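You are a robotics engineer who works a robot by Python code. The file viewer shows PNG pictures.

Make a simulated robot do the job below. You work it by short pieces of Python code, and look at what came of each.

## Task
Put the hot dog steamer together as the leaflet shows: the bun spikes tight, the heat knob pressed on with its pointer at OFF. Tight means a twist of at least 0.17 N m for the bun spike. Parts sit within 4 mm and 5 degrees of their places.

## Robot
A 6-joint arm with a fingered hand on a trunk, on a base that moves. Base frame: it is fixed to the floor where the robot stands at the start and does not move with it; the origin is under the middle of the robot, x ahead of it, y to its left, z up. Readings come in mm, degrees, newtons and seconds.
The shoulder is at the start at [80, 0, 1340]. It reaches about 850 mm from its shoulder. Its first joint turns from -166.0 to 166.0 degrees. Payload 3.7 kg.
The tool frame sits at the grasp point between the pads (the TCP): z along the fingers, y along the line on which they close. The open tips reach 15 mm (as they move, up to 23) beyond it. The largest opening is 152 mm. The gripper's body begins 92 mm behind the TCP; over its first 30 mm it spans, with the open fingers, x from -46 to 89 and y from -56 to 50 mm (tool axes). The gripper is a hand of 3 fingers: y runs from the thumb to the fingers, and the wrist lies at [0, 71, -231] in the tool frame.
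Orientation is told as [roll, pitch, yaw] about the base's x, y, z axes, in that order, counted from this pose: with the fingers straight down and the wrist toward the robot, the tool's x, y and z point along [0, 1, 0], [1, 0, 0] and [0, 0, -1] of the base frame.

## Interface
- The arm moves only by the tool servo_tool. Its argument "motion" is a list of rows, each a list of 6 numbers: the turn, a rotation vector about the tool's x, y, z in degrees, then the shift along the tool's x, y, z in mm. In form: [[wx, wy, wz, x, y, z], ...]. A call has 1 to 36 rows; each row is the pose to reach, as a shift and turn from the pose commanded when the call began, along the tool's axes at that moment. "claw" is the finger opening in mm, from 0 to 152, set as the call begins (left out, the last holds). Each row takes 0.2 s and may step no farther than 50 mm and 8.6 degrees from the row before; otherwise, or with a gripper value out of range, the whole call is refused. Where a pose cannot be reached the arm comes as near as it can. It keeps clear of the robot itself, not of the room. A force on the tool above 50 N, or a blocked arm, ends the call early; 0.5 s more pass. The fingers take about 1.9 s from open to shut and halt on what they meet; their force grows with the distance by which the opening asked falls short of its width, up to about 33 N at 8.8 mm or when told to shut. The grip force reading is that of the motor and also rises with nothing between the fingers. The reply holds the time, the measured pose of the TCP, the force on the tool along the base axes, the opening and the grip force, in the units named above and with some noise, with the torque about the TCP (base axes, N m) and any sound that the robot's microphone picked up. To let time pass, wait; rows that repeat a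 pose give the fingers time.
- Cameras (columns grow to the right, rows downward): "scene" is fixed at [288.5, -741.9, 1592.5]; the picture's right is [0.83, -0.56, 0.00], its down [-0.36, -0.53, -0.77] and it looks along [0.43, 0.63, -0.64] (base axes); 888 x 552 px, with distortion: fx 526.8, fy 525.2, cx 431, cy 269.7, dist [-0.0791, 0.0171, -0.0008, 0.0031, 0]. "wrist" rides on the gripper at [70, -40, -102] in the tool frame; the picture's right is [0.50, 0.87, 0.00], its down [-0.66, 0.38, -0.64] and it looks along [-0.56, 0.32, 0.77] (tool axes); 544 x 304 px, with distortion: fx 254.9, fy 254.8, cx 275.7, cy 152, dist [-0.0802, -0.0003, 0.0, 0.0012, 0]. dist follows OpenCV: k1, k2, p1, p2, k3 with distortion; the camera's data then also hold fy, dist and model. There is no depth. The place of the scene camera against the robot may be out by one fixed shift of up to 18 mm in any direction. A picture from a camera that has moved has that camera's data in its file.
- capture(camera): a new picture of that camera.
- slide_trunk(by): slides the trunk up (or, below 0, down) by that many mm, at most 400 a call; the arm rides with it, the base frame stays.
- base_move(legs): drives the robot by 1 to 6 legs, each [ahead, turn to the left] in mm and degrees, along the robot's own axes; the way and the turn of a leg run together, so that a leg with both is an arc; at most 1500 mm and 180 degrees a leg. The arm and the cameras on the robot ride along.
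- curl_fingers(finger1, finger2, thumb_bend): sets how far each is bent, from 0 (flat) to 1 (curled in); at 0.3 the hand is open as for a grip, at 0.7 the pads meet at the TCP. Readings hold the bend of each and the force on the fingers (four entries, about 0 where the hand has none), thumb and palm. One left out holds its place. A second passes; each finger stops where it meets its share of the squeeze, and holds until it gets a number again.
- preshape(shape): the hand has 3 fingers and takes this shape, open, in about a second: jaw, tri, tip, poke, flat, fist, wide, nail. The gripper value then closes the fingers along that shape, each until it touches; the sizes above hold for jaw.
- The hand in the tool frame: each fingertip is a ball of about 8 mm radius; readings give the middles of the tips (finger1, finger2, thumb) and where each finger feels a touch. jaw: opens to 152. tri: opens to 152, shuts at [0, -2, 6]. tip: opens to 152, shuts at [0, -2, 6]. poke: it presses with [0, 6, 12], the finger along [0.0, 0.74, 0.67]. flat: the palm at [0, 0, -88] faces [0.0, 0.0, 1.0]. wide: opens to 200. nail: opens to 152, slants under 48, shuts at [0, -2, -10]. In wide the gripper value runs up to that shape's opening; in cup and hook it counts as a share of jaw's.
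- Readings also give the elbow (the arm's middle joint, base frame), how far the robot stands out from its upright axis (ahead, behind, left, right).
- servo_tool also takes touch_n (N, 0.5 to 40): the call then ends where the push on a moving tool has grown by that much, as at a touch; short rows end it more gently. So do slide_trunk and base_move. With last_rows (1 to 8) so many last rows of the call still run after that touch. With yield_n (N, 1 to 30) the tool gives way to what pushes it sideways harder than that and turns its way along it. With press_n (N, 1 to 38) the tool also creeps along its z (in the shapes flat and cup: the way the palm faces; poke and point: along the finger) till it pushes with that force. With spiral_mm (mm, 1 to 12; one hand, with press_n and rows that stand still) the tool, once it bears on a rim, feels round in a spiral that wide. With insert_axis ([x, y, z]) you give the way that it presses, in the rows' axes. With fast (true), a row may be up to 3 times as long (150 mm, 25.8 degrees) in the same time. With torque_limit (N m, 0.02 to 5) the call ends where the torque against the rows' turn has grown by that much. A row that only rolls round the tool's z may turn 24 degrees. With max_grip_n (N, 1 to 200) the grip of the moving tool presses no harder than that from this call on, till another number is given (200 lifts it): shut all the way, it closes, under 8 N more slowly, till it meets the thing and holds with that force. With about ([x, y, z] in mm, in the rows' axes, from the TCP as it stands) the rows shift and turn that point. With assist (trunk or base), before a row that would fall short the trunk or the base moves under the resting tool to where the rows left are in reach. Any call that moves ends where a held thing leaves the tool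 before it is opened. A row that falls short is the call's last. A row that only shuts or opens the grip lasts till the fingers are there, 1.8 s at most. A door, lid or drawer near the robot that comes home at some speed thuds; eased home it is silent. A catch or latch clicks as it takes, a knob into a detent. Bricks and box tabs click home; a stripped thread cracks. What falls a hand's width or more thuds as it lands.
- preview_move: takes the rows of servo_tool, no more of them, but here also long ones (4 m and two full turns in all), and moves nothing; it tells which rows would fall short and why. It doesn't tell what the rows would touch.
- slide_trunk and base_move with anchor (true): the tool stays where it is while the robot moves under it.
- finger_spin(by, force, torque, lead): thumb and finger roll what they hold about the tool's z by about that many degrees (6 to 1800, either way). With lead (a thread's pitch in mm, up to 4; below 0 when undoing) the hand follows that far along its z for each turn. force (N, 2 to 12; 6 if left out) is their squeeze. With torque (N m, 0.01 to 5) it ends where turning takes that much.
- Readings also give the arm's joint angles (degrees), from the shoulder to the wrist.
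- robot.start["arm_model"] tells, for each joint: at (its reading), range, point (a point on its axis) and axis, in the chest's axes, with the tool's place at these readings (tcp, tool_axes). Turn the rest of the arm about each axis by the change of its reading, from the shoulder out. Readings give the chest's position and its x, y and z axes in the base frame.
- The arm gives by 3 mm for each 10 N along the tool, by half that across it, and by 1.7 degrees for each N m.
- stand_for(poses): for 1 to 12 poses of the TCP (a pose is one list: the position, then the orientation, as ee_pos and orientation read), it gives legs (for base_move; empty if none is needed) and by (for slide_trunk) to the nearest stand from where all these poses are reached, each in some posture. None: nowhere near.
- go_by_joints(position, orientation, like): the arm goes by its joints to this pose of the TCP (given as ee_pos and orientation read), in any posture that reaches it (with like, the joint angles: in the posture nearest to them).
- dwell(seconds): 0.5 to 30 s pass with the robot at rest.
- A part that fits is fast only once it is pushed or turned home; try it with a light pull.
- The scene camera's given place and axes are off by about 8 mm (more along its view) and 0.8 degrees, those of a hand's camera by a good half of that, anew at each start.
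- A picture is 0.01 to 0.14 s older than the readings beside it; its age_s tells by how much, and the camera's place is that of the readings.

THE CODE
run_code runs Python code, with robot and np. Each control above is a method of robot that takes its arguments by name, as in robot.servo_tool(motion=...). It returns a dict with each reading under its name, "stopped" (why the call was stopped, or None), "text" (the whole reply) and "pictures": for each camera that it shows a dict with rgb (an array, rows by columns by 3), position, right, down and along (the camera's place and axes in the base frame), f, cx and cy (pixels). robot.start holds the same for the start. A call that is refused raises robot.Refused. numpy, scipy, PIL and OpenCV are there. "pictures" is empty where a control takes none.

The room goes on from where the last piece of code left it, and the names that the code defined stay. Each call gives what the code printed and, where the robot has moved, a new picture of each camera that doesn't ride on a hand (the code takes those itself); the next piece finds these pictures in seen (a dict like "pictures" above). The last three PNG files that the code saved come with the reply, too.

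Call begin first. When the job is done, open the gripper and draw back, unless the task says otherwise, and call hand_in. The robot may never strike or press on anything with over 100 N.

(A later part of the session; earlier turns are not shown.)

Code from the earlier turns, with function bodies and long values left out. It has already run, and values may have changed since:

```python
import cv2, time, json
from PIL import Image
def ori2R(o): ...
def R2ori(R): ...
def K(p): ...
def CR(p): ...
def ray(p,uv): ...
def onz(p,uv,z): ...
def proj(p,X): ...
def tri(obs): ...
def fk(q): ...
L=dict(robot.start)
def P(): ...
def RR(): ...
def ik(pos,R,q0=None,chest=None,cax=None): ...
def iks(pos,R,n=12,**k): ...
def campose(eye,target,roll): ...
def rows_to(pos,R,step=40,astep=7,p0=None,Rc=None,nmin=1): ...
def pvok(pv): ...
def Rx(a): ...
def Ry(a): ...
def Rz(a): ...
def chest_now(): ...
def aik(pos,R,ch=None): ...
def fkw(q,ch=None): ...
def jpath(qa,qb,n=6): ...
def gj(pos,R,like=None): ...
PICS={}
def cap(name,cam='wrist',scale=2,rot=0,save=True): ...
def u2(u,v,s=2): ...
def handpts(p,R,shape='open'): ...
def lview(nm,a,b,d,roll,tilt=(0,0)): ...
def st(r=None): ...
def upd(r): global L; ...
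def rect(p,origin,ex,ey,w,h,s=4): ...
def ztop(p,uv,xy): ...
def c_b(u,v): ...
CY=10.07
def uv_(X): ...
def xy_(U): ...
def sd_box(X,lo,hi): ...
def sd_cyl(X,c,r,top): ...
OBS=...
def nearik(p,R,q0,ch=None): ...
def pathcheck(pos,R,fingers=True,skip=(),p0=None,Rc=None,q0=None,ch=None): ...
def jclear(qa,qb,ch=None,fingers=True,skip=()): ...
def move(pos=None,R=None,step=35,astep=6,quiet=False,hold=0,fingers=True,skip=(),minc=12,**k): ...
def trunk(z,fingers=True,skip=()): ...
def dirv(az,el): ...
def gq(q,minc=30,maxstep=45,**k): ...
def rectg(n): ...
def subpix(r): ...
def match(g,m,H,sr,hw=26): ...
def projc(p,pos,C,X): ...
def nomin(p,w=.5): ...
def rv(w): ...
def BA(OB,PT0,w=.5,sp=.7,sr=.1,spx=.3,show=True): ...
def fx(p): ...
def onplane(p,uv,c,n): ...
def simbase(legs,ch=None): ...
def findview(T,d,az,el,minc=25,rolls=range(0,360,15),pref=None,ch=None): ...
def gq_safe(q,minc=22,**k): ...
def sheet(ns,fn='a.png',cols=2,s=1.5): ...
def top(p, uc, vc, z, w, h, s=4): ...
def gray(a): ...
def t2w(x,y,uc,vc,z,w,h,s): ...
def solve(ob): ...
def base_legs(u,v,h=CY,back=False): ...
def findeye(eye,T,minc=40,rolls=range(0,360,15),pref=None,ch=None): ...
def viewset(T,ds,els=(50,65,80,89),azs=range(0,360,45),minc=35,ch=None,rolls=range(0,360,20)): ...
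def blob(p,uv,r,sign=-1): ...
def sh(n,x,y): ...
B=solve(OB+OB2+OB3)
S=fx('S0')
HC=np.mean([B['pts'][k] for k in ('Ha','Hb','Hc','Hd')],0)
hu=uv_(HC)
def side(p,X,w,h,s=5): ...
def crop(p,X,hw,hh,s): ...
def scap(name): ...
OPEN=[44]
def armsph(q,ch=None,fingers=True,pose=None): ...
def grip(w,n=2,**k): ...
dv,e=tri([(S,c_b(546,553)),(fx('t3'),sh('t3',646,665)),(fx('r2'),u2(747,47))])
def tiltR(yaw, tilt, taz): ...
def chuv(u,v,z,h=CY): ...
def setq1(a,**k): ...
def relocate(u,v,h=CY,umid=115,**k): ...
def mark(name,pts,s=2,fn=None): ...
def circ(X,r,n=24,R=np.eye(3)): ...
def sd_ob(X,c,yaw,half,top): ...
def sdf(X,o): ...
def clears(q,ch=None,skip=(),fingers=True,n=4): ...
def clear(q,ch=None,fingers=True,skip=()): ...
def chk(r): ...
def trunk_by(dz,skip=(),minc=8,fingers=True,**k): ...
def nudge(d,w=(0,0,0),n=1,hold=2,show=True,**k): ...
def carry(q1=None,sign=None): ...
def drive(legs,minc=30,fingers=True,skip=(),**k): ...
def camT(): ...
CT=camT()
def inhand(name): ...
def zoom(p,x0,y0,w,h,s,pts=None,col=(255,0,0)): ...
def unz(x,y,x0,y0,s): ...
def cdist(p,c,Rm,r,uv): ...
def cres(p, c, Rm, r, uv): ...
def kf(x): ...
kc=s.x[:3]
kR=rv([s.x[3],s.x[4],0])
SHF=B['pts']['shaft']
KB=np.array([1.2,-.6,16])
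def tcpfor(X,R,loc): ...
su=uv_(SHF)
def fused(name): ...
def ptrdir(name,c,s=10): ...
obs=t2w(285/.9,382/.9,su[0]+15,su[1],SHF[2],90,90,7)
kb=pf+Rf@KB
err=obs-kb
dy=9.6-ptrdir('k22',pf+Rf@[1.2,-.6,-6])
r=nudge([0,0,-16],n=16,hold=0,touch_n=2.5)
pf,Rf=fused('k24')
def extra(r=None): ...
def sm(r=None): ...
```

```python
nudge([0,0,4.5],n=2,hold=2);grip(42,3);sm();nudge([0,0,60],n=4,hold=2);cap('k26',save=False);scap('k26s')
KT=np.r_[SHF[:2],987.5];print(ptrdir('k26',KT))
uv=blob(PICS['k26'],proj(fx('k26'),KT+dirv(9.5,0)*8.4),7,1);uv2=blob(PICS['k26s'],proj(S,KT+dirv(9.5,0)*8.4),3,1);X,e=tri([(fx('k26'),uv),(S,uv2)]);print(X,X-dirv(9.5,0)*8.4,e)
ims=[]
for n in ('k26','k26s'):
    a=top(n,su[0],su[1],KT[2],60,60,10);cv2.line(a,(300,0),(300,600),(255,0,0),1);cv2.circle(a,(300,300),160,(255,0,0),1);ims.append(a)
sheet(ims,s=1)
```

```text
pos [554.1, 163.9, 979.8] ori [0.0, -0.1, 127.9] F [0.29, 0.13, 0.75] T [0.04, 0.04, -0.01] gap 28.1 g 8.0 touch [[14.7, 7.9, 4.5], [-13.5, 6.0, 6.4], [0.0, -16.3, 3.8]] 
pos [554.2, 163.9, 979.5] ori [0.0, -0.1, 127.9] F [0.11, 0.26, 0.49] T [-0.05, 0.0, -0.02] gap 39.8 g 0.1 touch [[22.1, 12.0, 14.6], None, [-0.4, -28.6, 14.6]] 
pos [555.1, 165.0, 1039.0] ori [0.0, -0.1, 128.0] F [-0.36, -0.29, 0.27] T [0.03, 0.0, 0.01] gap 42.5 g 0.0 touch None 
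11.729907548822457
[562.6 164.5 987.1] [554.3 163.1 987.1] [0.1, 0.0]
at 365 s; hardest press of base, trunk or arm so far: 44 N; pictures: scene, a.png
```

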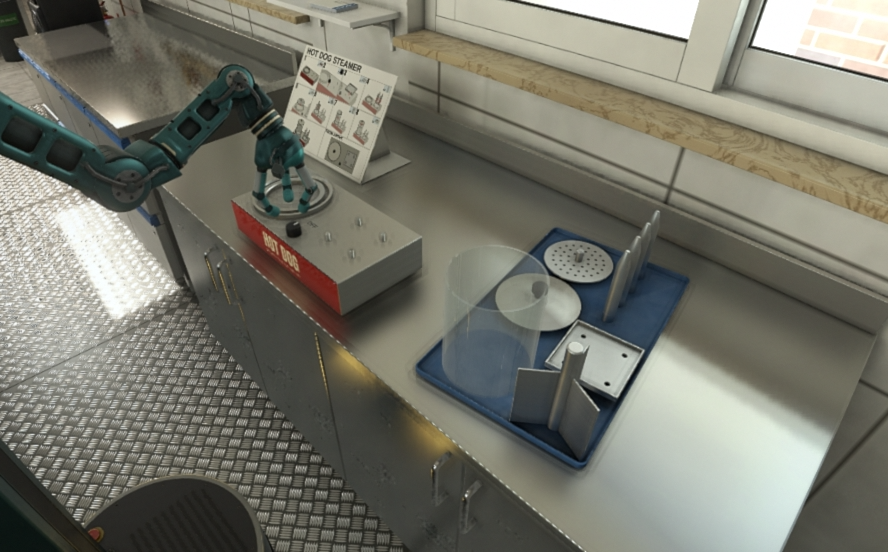

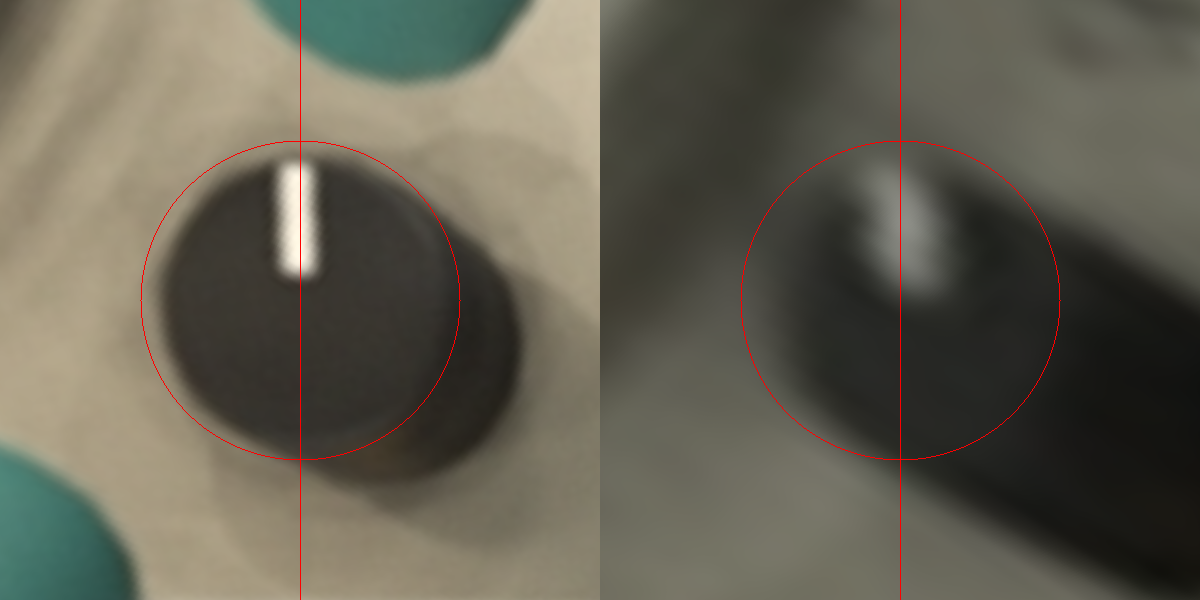

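```python
nudge([0,0,-56.5],n=6,hold=2)
grip(0,4,max_grip_n=5);OPEN[0]=30;sm();cap('k27',save=False);a0=ptrdir('k27',KT);print(a0)
nudge([0,0,0],w=[0,0,9.5-a0],n=2,hold=3);cap('k28',save=False);print(ptrdir('k28',KT))
grip(42,3);nudge([0,0,45],n=4,hold=2);cap('k29',save=False);print(ptrdir('k29',KT))
ims=[]
for n in ('k27','k28','k29'):
    a=top(n,su[0],su[1],KT[2],50,50,10);cv2.line(a,(250,0),(250,600),(255,0,0),1);ims.append(a)
sheet(ims,s=1,cols=3)
```

```text
pos [554.7, 164.2, 982.8] ori [0.0, -0.1, 127.9] F [0.11, 0.07, -0.17] T [0.01, 0.01, -0.01] gap 42.5 g 0.1 touch None 
pos [554.6, 164.1, 982.8] ori [0.0, -0.1, 127.9] F [0.54, -0.23, -0.08] T [0.0, 0.0, 0.01] gap 27.9 g 4.8 touch [[14.6, 7.2, 5.8], [-14.1, 8.3, 4.8], [0.0, -14.8, 5.7]] 
12.423237415552553
pos [554.6, 164.0, 982.7] ori [-0.1, 0.0, 125.4] F [0.19, -0.13, 0.11] T [0.02, -0.02, 0.01] gap 27.9 g 5.3 touch [[15.2, 7.0, 7.1], [-13.6, 7.9, 5.7], [-0.3, -14.5, 5.2]] 
10.112071888025639
pos [554.6, 165.5, 1027.2] ori [-0.1, 0.0, 125.4] F [-0.06, -0.57, 0.44] T [-0.03, 0.01, 0.0] gap 40.2 g 0.1 touch None 
9.454531604241025
at 373 s; hardest press of base, trunk or arm so far: 44 N; pictures: scene, a.png
```

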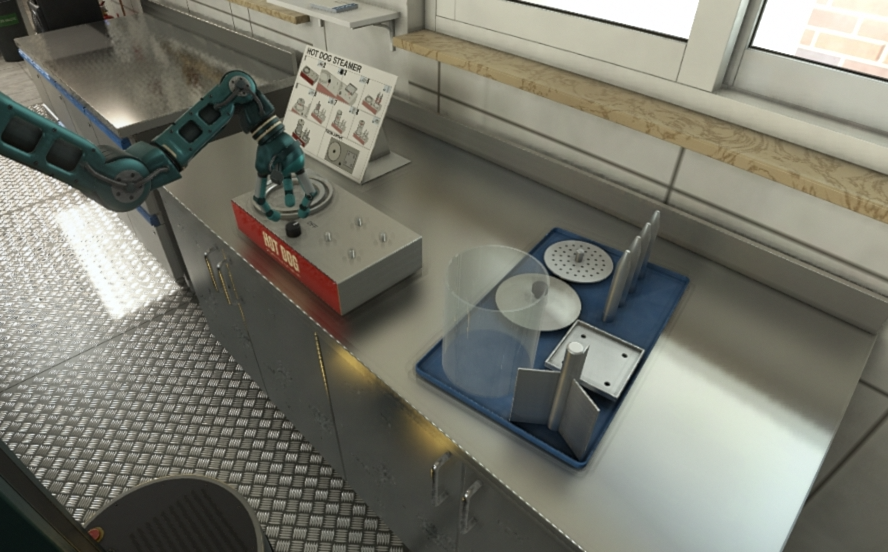

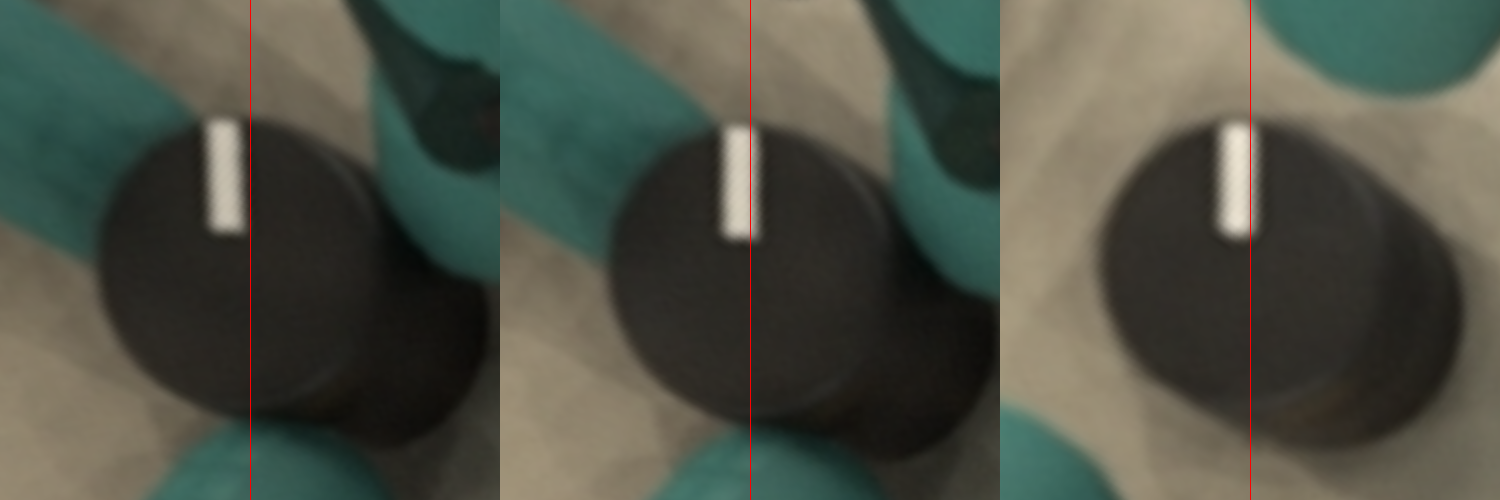

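```python
grip(0,3,max_grip_n=25);OPEN[0]=2
r=nudge([0,-.5,-30],n=15,hold=0,touch_n=3)
for i in range(12):
    nudge([0,0,-1.2],hold=2)
    if L['mean force'][2]>24 or any('click' in l for l in extra()): break
```

```text
pos [555.0, 163.1, 1002.6] ori [-0.1, 0.0, 125.4] F [-0.6, -0.6, 1.5] T [-0.04, -0.03, 0.0] gap 0.1 g 24.9 touch None ['heard: snap', "stopped in row 15: the force on the tool changed by as much as was asked; the commanded pose now lies on the row's line, as far along as the tool got"]
pos [555.0, 163.1, 1002.5] ori [-0.2, 0.1, 125.4] F [-0.18, -0.29, 3.74] T [-0.03, -0.04, 0.0] gap 0.1 g 25.3 touch None 
pos [555.1, 163.0, 1002.5] ori [-0.2, 0.1, 125.4] F [-0.58, -0.32, 5.9] T [-0.05, -0.01, -0.02] gap 0.1 g 24.9 touch None 
pos [555.1, 163.0, 1002.4] ori [-0.2, 0.1, 125.3] F [-1.0, -0.66, 7.6] T [-0.05, -0.01, -0.05] gap 0.1 g 25.8 touch None 
pos [555.1, 162.9, 1002.3] ori [-0.3, 0.2, 125.3] F [-1.42, -0.19, 11.08] T [-0.06, 0.02, 0.01] gap 0.1 g 24.9 touch None 
pos [555.2, 162.9, 1002.3] ori [-0.2, 0.2, 125.3] F [-2.31, -1.45, 13.29] T [-0.1, 0.02, -0.01] gap 0.1 g 24.5 touch None 
pos [555.2, 162.9, 1002.2] ori [-0.3, 0.2, 125.3] F [-2.49, -1.52, 14.85] T [-0.1, -0.01, 0.0] gap 0.1 g 24.8 touch None 
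pos [555.2, 162.9, 1002.2] ori [-0.3, 0.2, 125.3] F [-2.46, -1.9, 16.81] T [-0.1, 0.02, 0.0] gap 0.1 g 25.0 touch None 
pos [555.2, 162.9, 1002.2] ori [-0.4, 0.3, 125.3] F [-2.54, -1.06, 18.15] T [-0.12, 0.01, -0.01] gap 0.1 g 24.4 touch None 
pos [555.2, 162.9, 1002.1] ori [-0.4, 0.4, 125.4] F [-3.75, -1.48, 20.08] T [-0.1, 0.0, -0.02] gap 0.1 g 24.7 touch None 
pos [555.2, 162.8, 1002.1] ori [-0.5, 0.4, 125.4] F [-2.6, -0.67, 21.79] T [-0.08, -0.01, 0.01] gap 0.1 g 24.8 touch None 
pos [555.2, 162.9, 1002.1] ori [-0.5, 0.5, 125.3] F [-3.13, -2.75, 25.03] T [-0.14, 0.05, -0.02] gap 0.1 g 24.5 touch None
at 386 s; hardest press of base, trunk or arm so far: 44 N; pictures: scene
```

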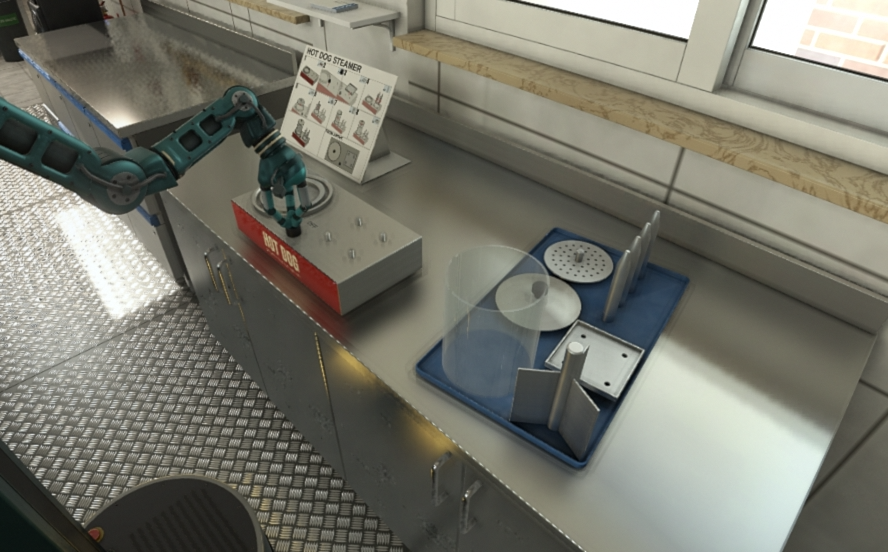

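```python
nudge([0,0,14],n=3,hold=1);nudge([0,0,30],n=2,hold=1);grip(42,3);cap('k30',save=False);print(ptrdir('k30',KT))
move(np.r_[SHF[:2],983]-RR()@[.5,0,0],RR(),step=6,hold=2,quiet=True,skip=('steamer','shaft'));sm()
grip(0,4,max_grip_n=8);OPEN[0]=30;sm()
for i in range(3):
    nudge([0,0,.8],hold=3)
    if L['mean force'][2]<-2.5: break
nudge([0,0,-.8*(i+1)],hold=1);grip(42,3);nudge([0,0,60],n=4,hold=2);cap('k31',save=False);print(ptrdir('k31',KT))
ims=[]
for n in ('k30','k31'):
    a=top(n,su[0],su[1],KT[2],50,50,10);cv2.line(a,(250,0),(250,600),(255,0,0),1);ims.append(a)
sheet(ims,s=1)
```

```text
pos [555.3, 163.4, 1002.6] ori [0.1, 0.0, 125.4] F [-1.1, -0.4, 1.2] T [0.0, -0.02, 0.04] gap 0.1 g 25.2 touch None 
pos [553.9, 164.5, 1031.5] ori [0.0, 0.0, 125.4] F [0.5, 0.2, -0.2] T [0.01, -0.02, 0.0] gap 0.1 g 25.1 touch None 
9.833020676373154
Traceback (most recent call last):
  File "code82", line 3, in <module>
    move(np.r_[SHF[:2],983]-RR()@[.5,0,0],RR(),step=6,hold=2,quiet=True,skip=('steamer','shaft'));sm()
    ~~~~^^^^^^^^^^^^^^^^^^^^^^^^^^^^^^^^^^^^^^^^^^^^^^^^^^^^^^^^^^^^^^^^^^^^^^^^^^^^^^^^^^^^^^^^^
  File "code20", line 53, in move
    if wc[0]<minc: raise RuntimeError('clearance %s'%(wc,))
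                   ^^^^^^^^^^^^^^^^^^^^^^^^^^^^^^^^^^^^^^^^
RuntimeError: clearance (6, 'finger', 'studs')
at 389 s; hardest press of base, trunk or arm so far: 44 N; pictures: scene
```

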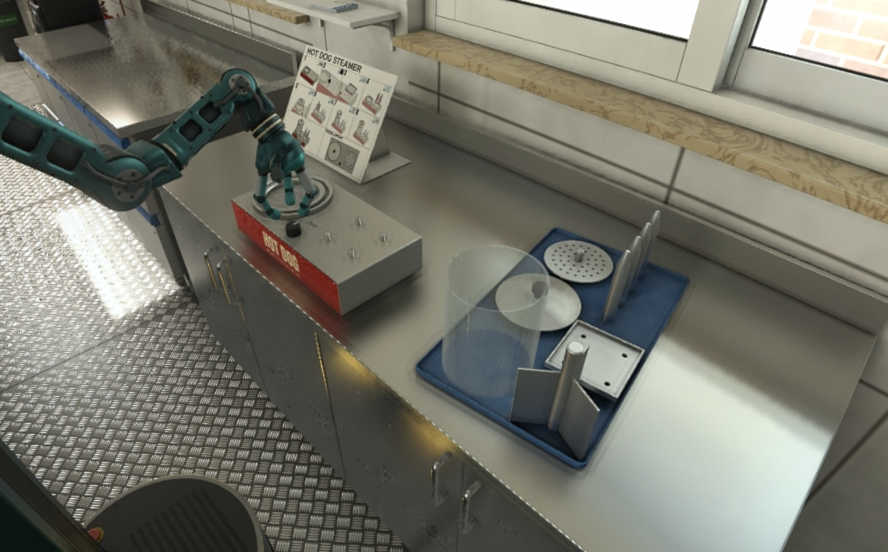

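```python
move(np.r_[SHF[:2],983]-RR()@[.5,0,0],RR(),step=6,hold=2,quiet=True,skip=('steamer','shaft','studs','ring'));sm()
grip(0,4,max_grip_n=8);OPEN[0]=30;sm()
for i in range(3):
    nudge([0,0,.8],hold=3)
    if L['mean force'][2]<-2.0: break
nudge([0,0,-.8*(i+1)],hold=1);grip(42,3);nudge([0,0,60],n=4,hold=2);cap('k31',save=False);print(ptrdir('k31',KT))
ims=[]
for n in ('k30','k31'):
    a=top(n,su[0],su[1],KT[2],50,50,10);cv2.line(a,(250,0),(250,600),(255,0,0),1);ims.append(a)
sheet(ims,s=1)
```

```text
pos [556.4, 161.4, 983.5] ori [0.1, 0.0, 125.4] F [-0.01, -0.27, -0.29] T [-0.01, 0.04, 0.04] gap 42.3 g 0.1 touch None 
pos [556.3, 161.8, 983.1] ori [0.0, -0.1, 125.4] F [-0.24, 0.19, 0.25] T [0.04, 0.04, 0.05] gap 28.9 g 6.1 touch [[14.8, 9.2, 6.2], [-14.4, 8.5, 6.4], [-0.9, -13.9, 3.7]] 
pos [556.7, 161.9, 984.8] ori [0.0, -0.1, 125.4] F [-0.19, 0.48, -0.26] T [0.04, -0.03, -0.01] gap 27.2 g 7.6 touch [[14.9, 9.3, 5.3], [-13.8, 7.4, 6.5], [-0.5, -13.9, 5.3]] 
pos [556.8, 161.8, 985.1] ori [0.1, -0.1, 125.4] F [0.43, 1.68, -2.94] T [0.06, -0.01, 0.03] gap 27.1 g 8.2 touch [[15.0, 8.8, 6.1], [-14.6, 7.7, 7.1], [-0.4, -14.3, 4.9]] 
pos [556.8, 161.9, 984.7] ori [0.0, 0.0, 125.4] F [-0.5, 1.8, -1.3] T [0.02, -0.01, 0.03] gap 27.1 g 8.3 touch [[15.0, 8.7, 6.2], [-13.2, 8.4, 5.9], [-0.5, -13.6, 4.9]] 
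pos [555.7, 162.8, 1043.9] ori [0.0, 0.0, 125.4] F [-0.1, -0.12, 0.49] T [0.03, -0.01, 0.02] gap 41.8 g 0.1 touch None 
9.400154162672361
at 399 s; hardest press of base, trunk or arm so far: 44 N; pictures: scene, a.png
```

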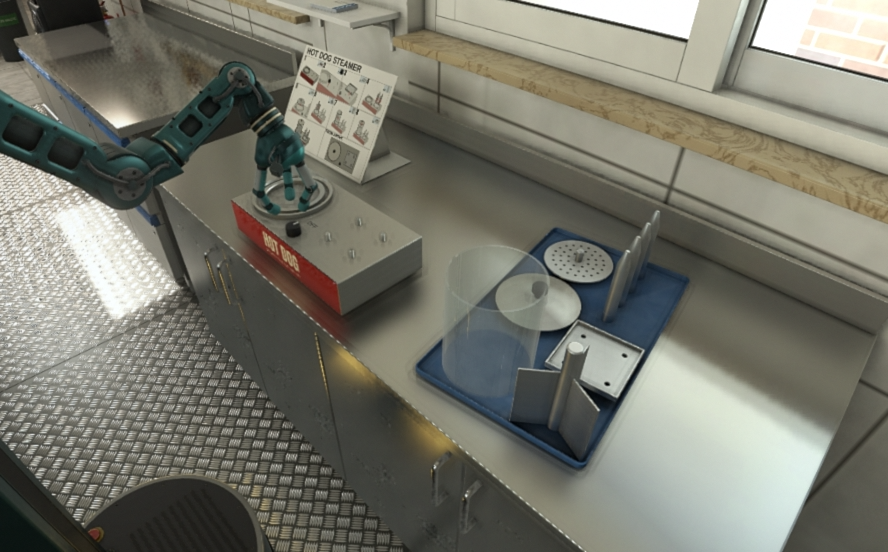

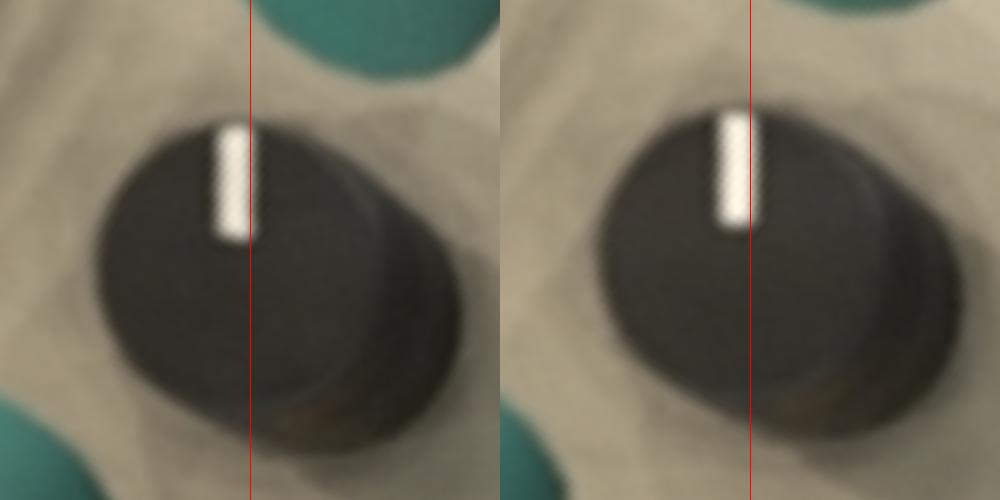

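```python
OBS['shaft']=('c',SHF[:2],16,988)
cor=dict(t2=[(20,115),(497,45),(565,522),(83,588)],t3=[(38,100),(510,37),(580,513),(105,582)],t4=[(47,112),(522,42),(585,518),(113,587)],S0=[(42,85),(505,20),(570,482),None])
CN=[]
for i in range(4):
    X,e=tri([(fx(n),proj(fx(n),t2w(*c[i],hu[0],hu[1],890.3,180,180,3.5))) for n,c in cor.items() if c[i]]);print((X-HC)@Rz(18.1),X[2],e);CN.append(X)
ea=dirv(18.1,0);eb=dirv(108.1,0)
Image.fromarray(np.vstack([rect(fx(n),HC-ea*65*s+eb*80*s+[0,0,25],-eb*s,[0,0,-1.],160,50,7) for n,s in (('S0',1),('k2',-1),('k17',-1))]+[rect(fx('t2'),HC-eb*65-ea*80+[0,0,25],ea,[0,0,-1.],160,50,7)])).save('a.png')
sheet([top(n,640,-560,1012,220,220,2.5) for n in ('t3','t4','t2','S0')],'b.png',s=1)
```

```text
[66.4 65.9  9.3] 899.6388446215844 [0.7, 0.7, 0.5, 0.4]
[ 66.6 -66.9   9.1] 899.4815633173013 [0.4, 0.1, 0.5, 0.3]
[-66.7 -66.9   9.6] 899.9543905282418 [0.5, 0.8, 0.5, 0.4]
[-67.2  66.9   8.6] 898.9210113499108 [1.0, 0.6, 0.3]
at 399 s; hardest press of base, trunk or arm so far: 44 N; pictures: a.png, b.png
```

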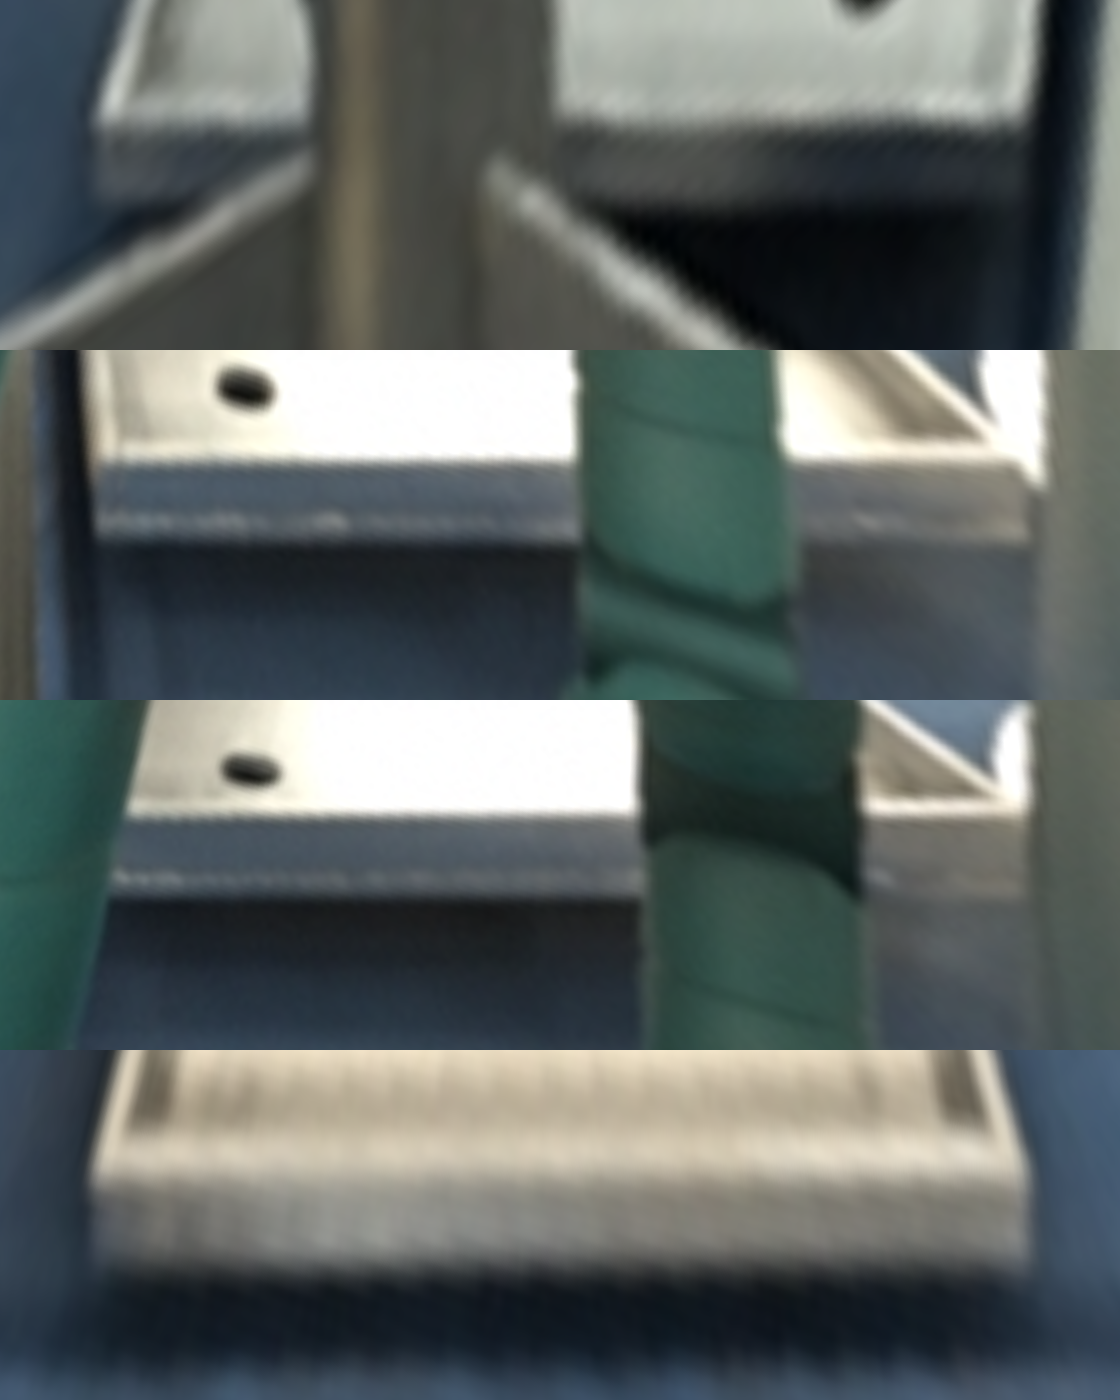

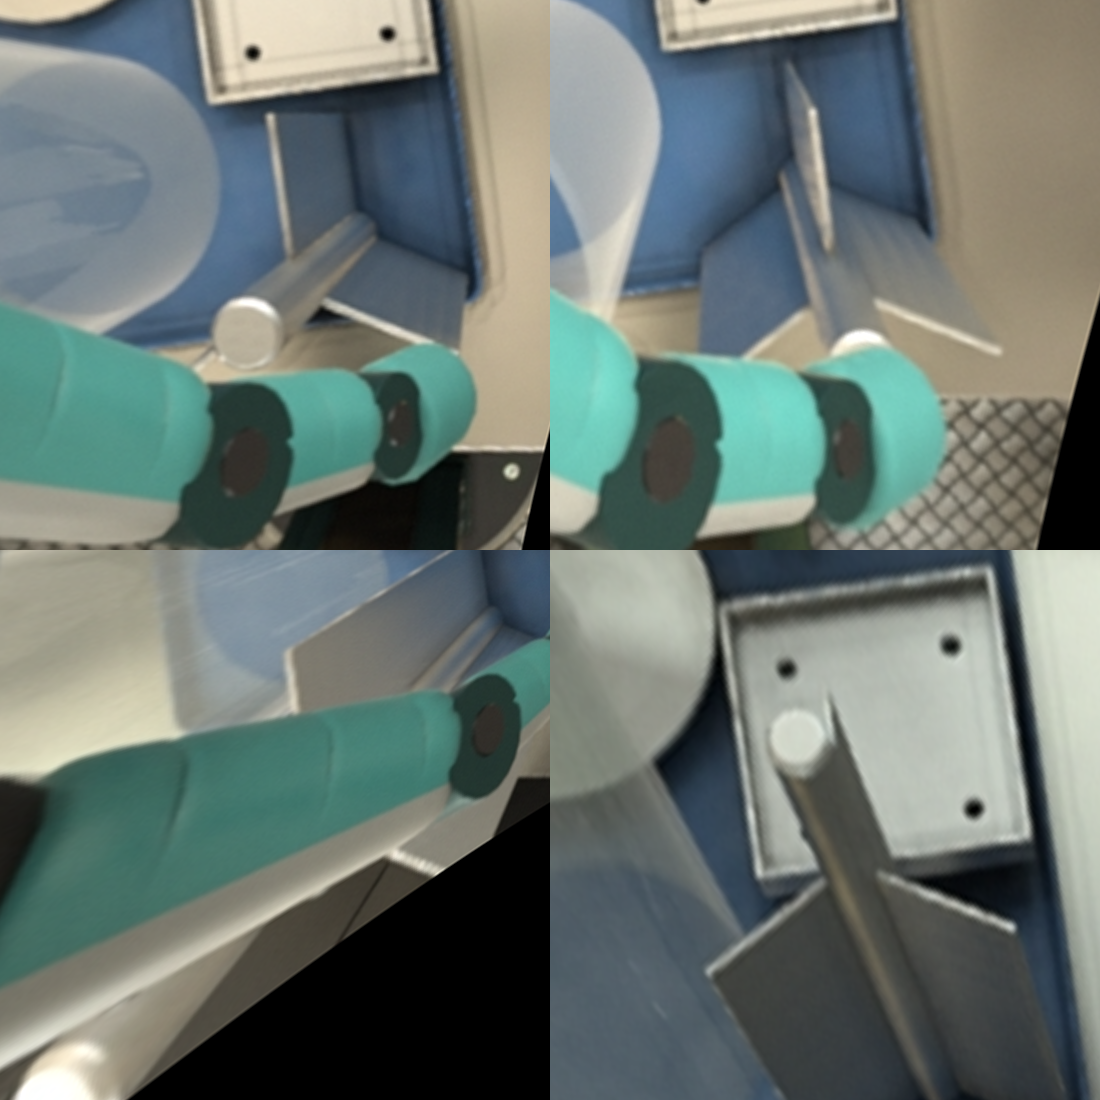

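```python
carry()
upd(robot.preshape(shape='wide'));print(L['finger_gap'],L['fingertips'])
for w in (185,175,160,150,135):
    grip(w,3,max_grip_n=10);print(w,L['finger_gap'],L['fingertips'])
grip(178,3)
del OBS['div']
for i,a in enumerate((18.1,138.1,258.1)): OBS['fin%d'%i]=('o',dv+dirv(a,0)*36,a,(36,2),1010)
sheet([top(n,845,-374,886,220,220,2.5) for n in ('t0','t1','t5','t6','t7','S0')],'a.png',s=1,cols=3)
OPEN[0]=178
for yaw in (288.1,168.1):
  res=[];R=ori2R([0,0,yaw]);p=np.r_[HC[:2],897]
  for ub in (115,150,190,230):
    for vb in (-700,-620,-540,-460):
      for z in range(1250,1480,25):
        ch=chuv(ub,vb,z);m,q=aik(p,R,ch)[0]
        if m>5 and q[3]>28:
            cl=clears(q,ch,skip=('counter','drip','rim','lid'),n=12);res.append((-min(x[0] for x in cl if x[1] in('fore','upper')),ub,vb,z,round(m),q,cl[:4]))
  for r in sorted(res,key=lambda r:r[0])[:4]: print(yaw,r)
```

```text
t 400.9 pos [623.6, 213.2, 1245.7] ori [0.2, -0.3, 160.7] F [-1.5, 0.1, 0.6] T [0.01, 0.0, 0.0] gap 41.9 g 0.1 q [-9.2, 56.2, 0.0, 78.9, -24.6, -101.3, -153.0] STOP: None
162.1 [[93.7, 54.1, -8.1], [-92.9, 54.4, -7.7], [0.2, -100.7, -4.7]]
185 186.3 [[87.4, 50.0, -4.9], [-88.1, 51.4, -4.8], [0.6, -100.5, -3.8]]
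175 155.8 [[72.8, 42.4, 4.1], [-72.9, 42.5, 4.3], [-0.4, -89.0, 1.9]]
160 160.7 [[76.5, 44.8, 4.2], [-75.6, 43.7, 2.7], [-0.1, -88.7, 4.3]]
150 149.8 [[72.8, 41.8, 5.9], [-72.1, 40.7, 6.2], [-0.1, -82.4, 6.4]]
135 132.3 [[64.6, 37.4, 6.1], [-64.7, 38.5, 6.3], [0.0, -75.3, 6.3]]
288.1 (-54, 230, -620, 1475, 33, array([ -0.9,  39.3,   0. ,  34.7,  40.1, -82.3,  74.3]), [(24, 'cam', 'sp1'), (25, 'finger', 'fin0'), (30, 'tip', 'glass'), (54, 'fore', 'divp')])
288.1 (-54, 230, -540, 1475, 28, array([  8.5,  41.8,   0. ,  29.6,  38.2, -85.9,  65.7]), [(24, 'cam', 'sp1'), (25, 'finger', 'fin0'), (30, 'tip', 'glass'), (54, 'fore', 'divp')])
288.1 (-50, 230, -700, 1450, 34, array([-10.3,  38.8,   0. ,  41.6,  40.5, -81.2,  85.5]), [(24, 'cam', 'sp1'), (25, 'finger', 'fin0'), (30, 'tip', 'glass'), (50, 'fore', 'divp')])
288.1 (-49, 230, -460, 1450, 22, array([ 17.4,  45.4,   0. ,  28.1,  35.5, -92.7,  60.1]), [(24, 'cam', 'sp1'), (25, 'finger', 'fin0'), (30, 'tip', 'glass'), (49, 'fore', 'divp')])
168.1 (-11, 150, -700, 1425, 26, array([ -20.6,   48. ,    0. ,   28.5,  -34.4,  -50.3, -121.2]), [(11, 'fore', 'glass'), (25, 'finger', 'fin0'), (29, 'fore', 'divp'), (66, 'finger', 'sp1')])
168.1 (-11, 150, -620, 1450, 34, array([ -12. ,   41.6,    0. ,   35.9,  -29.6,  -46.7, -131.4]), [(11, 'fore', 'glass'), (25, 'finger', 'fin0'), (30, 'fore', 'divp'), (66, 'finger', 'sp1')])
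168.1 (-11, 150, -540, 1475, 28, array([  -2.8,   41.7,    0. ,   29.8,  -26.5,  -37.2, -138.9]), [(11, 'fore', 'glass'), (25, 'finger', 'fin0'), (40, 'fore', 'divp'), (66, 'finger', 'sp1')])
168.1 (-11, 190, -700, 1450, 44, array([ -22.3,   36.5,    0. ,   45.9,  -32.7,  -56.1, -123.6]), [(11, 'fore', 'glass'), (21, 'fore', 'divp'), (25, 'finger', 'fin0'), (66, 'finger', 'sp1')])
at 410 s; hardest press of base, trunk or arm so far: 44 N; pictures: scene, a.png
```

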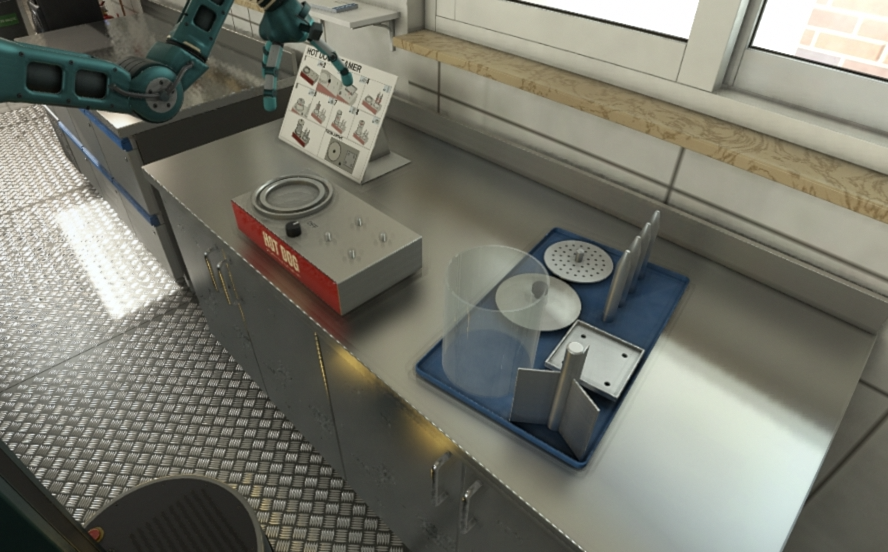

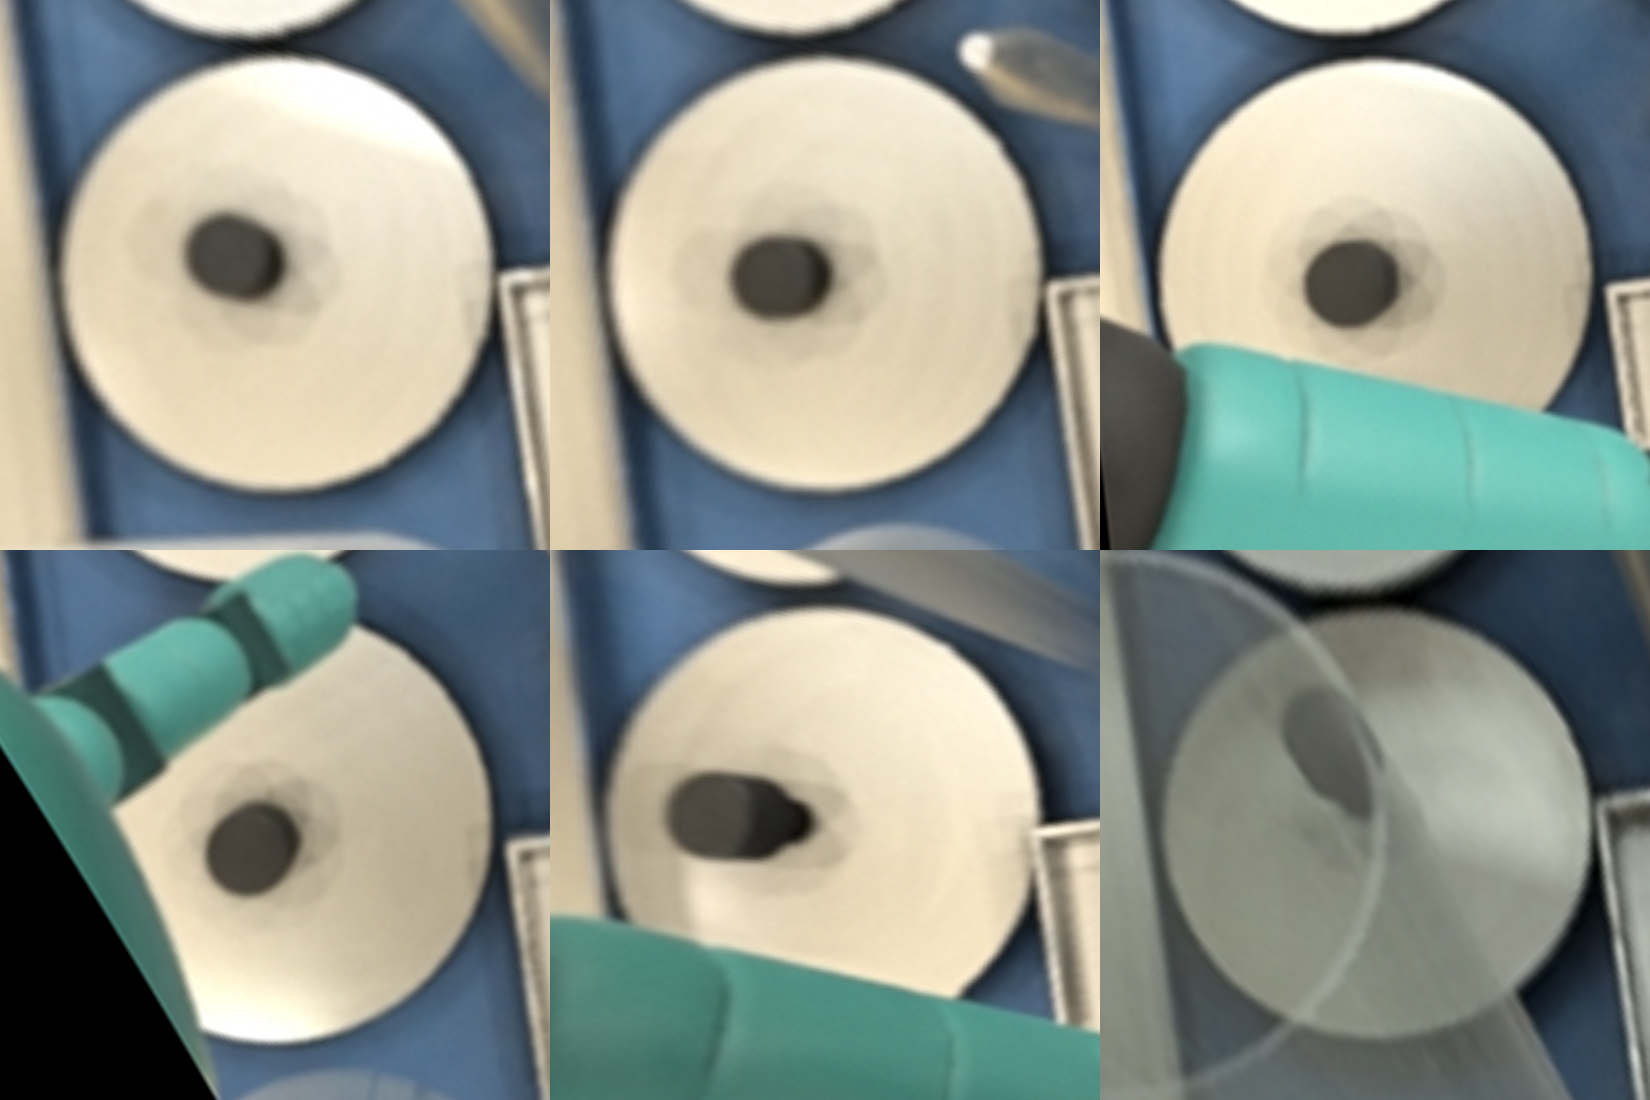

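```python
OBS['lid']=('c',xy_([845,-374.3,0])[:2],87,890)
R=ori2R([0,0,288.1]);p=np.r_[HC[:2],897]
for ub,vb in ((230,-600),(200,-600),(200,-660),(180,-660)):
    zz=max(z for z in range(1300,1480,5) if aik(p,R,chuv(ub,vb,z))[0][0]>5 and aik(p,R,chuv(ub,vb,z))[0][1][3]>30)
    print(ub,vb,'trunk',zz,clears(aik(p,R,chuv(ub,vb,zz))[0][1],chuv(ub,vb,zz),('counter','drip'),n=6))
    print('    ',[(z,round(nearik(np.r_[HC[:2],z],R,[0,40,0,60,40,-90,80],chuv(ub,vb,1477))[0])) for z in (980,1020,1060,1100,1140)])
print(L['finger_gap'],L['fingertips'])
```

```text
230 -600 trunk 1475 [(7, 'tip', 'lid'), (15, 'tip', 'rim'), (24, 'cam', 'sp1'), (25, 'finger', 'fin0'), (30, 'tip', 'glass'), (52, 'fore', 'divp')]
     [(980, 14), (1020, 8), (1060, 2), (1100, -3), (1140, -7)]
200 -600 trunk 1435 [(7, 'tip', 'lid'), (15, 'tip', 'rim'), (24, 'cam', 'sp1'), (25, 'finger', 'fin0'), (30, 'tip', 'glass'), (46, 'fore', 'divp')]
     [(980, 19), (1020, 12), (1060, 6), (1100, 1), (1140, -4)]
200 -660 trunk 1430 [(7, 'tip', 'lid'), (15, 'tip', 'rim'), (24, 'cam', 'sp1'), (25, 'finger', 'fin0'), (30, 'tip', 'glass'), (50, 'fore', 'divp')]
     [(980, 24), (1020, 17), (1060, 11), (1100, 5), (1140, 1)]
180 -660 trunk 1395 [(7, 'tip', 'lid'), (15, 'tip', 'rim'), (24, 'cam', 'sp1'), (25, 'finger', 'fin0'), (30, 'tip', 'glass'), (42, 'fore', 'divp')]
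     [(980, 29), (1020, 21), (1060, 14), (1100, 9), (1140, 4)]
174.9 [[83.7, 48.4, -0.7], [-83.6, 48.9, -1.2], [0.5, -97.1, -2.2]]
at 410 s; hardest press of base, trunk or arm so far: 44 N; pictures: none, as the robot has not moved
```

```python
def st(r=None):
    r=r or L;print('t',r['t'],'pos',r['ee_pos'],'ori',r['orientation'],'F',r['wrist_force'],'gap',r['finger_gap'],'g',r['grasp_force'],'q',r['joint angles'],extra(r) or '')
setq1(5);carry(sign=1);setq1(-40)
relocate(195,-650)
RT=ori2R([0,0,288.1]);PT=np.r_[HC[:2],897]
q=nearik(PT+[0,0,190],RT,[0,40,0,60,40,-90,80]);print(q)
setq1(0);gq(q[1],minc=20);move(PT+[0,0,150],RT,hold=2);cap('d0',save=False)
HP=np.array([B['pts'][k] for k in ('Ha','Hb','Hc','Hd')]);mark('d0',np.vstack([HP,CN]))
```

```text
t 411.1 pos [644.2, 73.4, 1246.0] ori [0.0, -0.2, 146.6] F [-0.3, -0.1, -0.4] gap 174.9 g 0.0 q [5.1, 56.0, 0.0, 79.5, -24.3, -101.5, -153.1] 
t 421.1 pos [637.1, 162.7, 1247.2] ori [-0.2, -0.1, -134.9] F [-0.7, -0.2, -0.5] gap 174.9 g 0.0 q [5.0, 56.2, 0.0, 79.0, 24.6, -101.3, 153.1] 
t 423.2 pos [398.4, 528.5, 1247.3] ori [-0.1, -0.5, -90.0] F [0.8, -0.2, -0.3] gap 174.9 g 0.1 q [-40.2, 56.3, 0.0, 79.0, 24.2, -101.5, 153.2] 
   base [ 109.1 -646.5 1477.6] 10.3 clear (154, 'tip', 'glass') gap 174.9 0.1
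   base [ 197.3 -649.8 1477.6] 7.7 clear (154, 'tip', 'glass') gap 174.9 0.1
(np.float64(6.946783841183759), array([  -6.8,   44.1,    0. ,   66.8,   42.4, -108.1,  101.2]))
t 438.0 pos [941.4, -474.7, 1246.2] ori [-0.3, -0.1, -132.9] F [0.1, 0.6, -0.3] gap 174.9 g 0.1 q [0.0, 56.4, 0.0, 78.6, 24.7, -101.2, 153.1] 
t 440.4 pos [865.6, -396.4, 1085.5] ori [0.0, -0.2, -71.8] F [0.9, 0.2, 0.1] gap 174.9 g 0.1 q [-7.0, 43.8, 0.0, 67.2, 42.4, -108.1, 101.3] 
t 441.3 pos [867.0, -397.0, 1048.2] ori [-0.1, -0.1, -71.9] F [0.3, 0.3, 0.4] gap 174.9 g 0.0 q [-7.0, 42.9, 0.0, 60.7, 41.0, -102.6, 96.3]
at 441 s; hardest press of base, trunk or arm so far: 44 N; pictures: scene, d0.png
```

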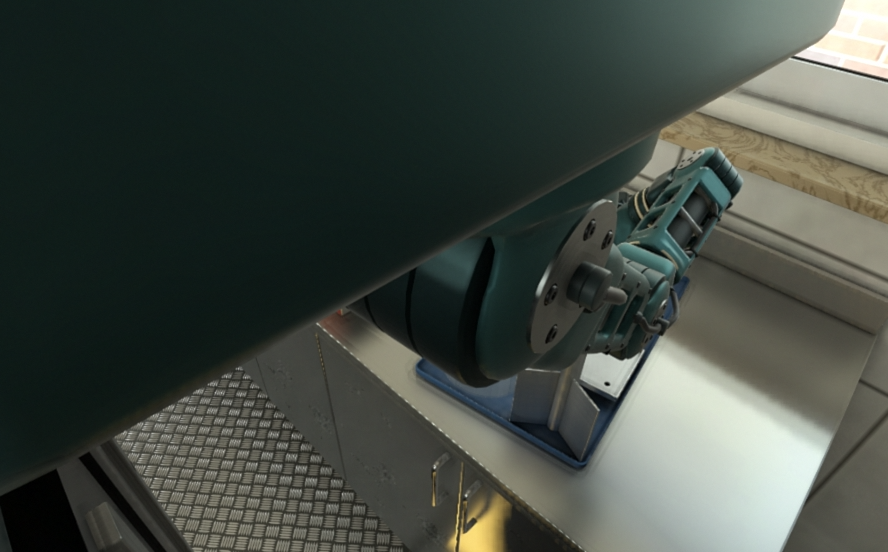

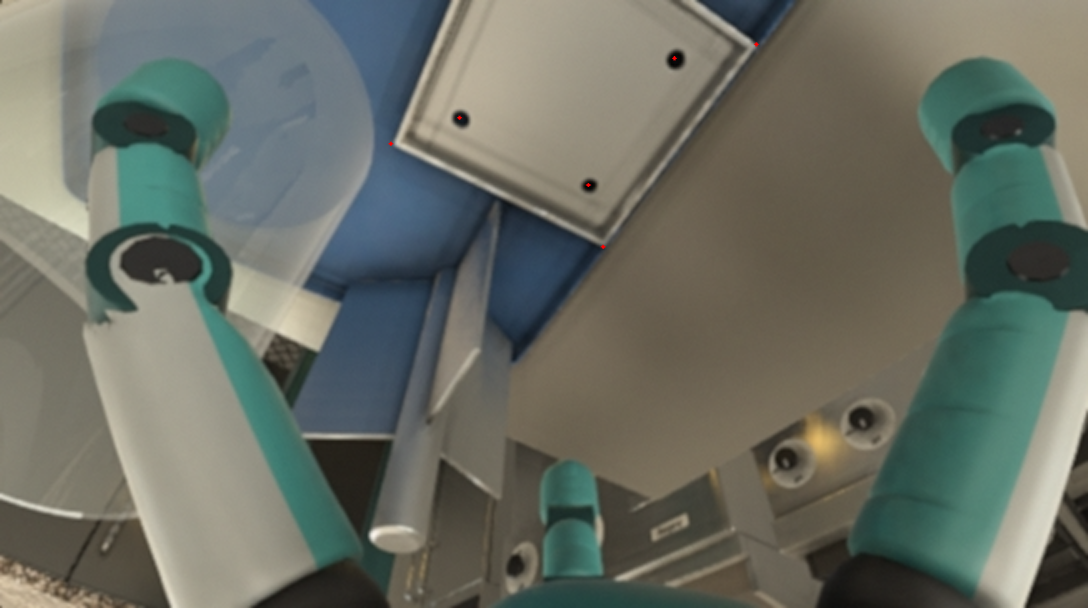

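```python
trunk_by(-60,touch_n=3)
chk(move(PT+[0,0,30],RT,step=12,hold=2,skip=('drip','lid','rim','counter'),touch_n=3,quiet=True));sm()
move(PT,RT,step=4,hold=2,skip=('drip','lid','rim','counter'),touch_n=2.5,quiet=True);sm();cap('d1',save=False);print(np.array(L['fingertips'])@RR().T+P())
mark('d1',np.vstack([HP,CN]))
```

```text
t 445.6 pos [867.8, -396.2, 987.3] ori [0.0, -0.1, -71.9] F [-0.3, 0.3, -0.2] gap 174.9 g 0.0 q [-7.0, 42.9, 0.0, 60.0, 40.9, -102.0, 95.9] 
pos [866.5, -396.6, 927.9] ori [0.0, -0.1, -71.9] F [0.1, 0.26, -0.43] T [-0.05, 0.01, -0.01] gap 174.9 g 0.0 touch None 
pos [870.0, -395.8, 897.0] ori [0.0, 0.2, -71.8] F [0.03, 0.33, -0.25] T [0.03, 0.01, -0.01] gap 174.9 g 0.1 touch None 
[[ 965.4 -414.8  898.3]
 [ 805.9 -468.4  898. ]
 [ 840.1 -303.4  899.5]]
at 451 s; hardest press of base, trunk or arm so far: 44 N; pictures: scene, d1.png
```

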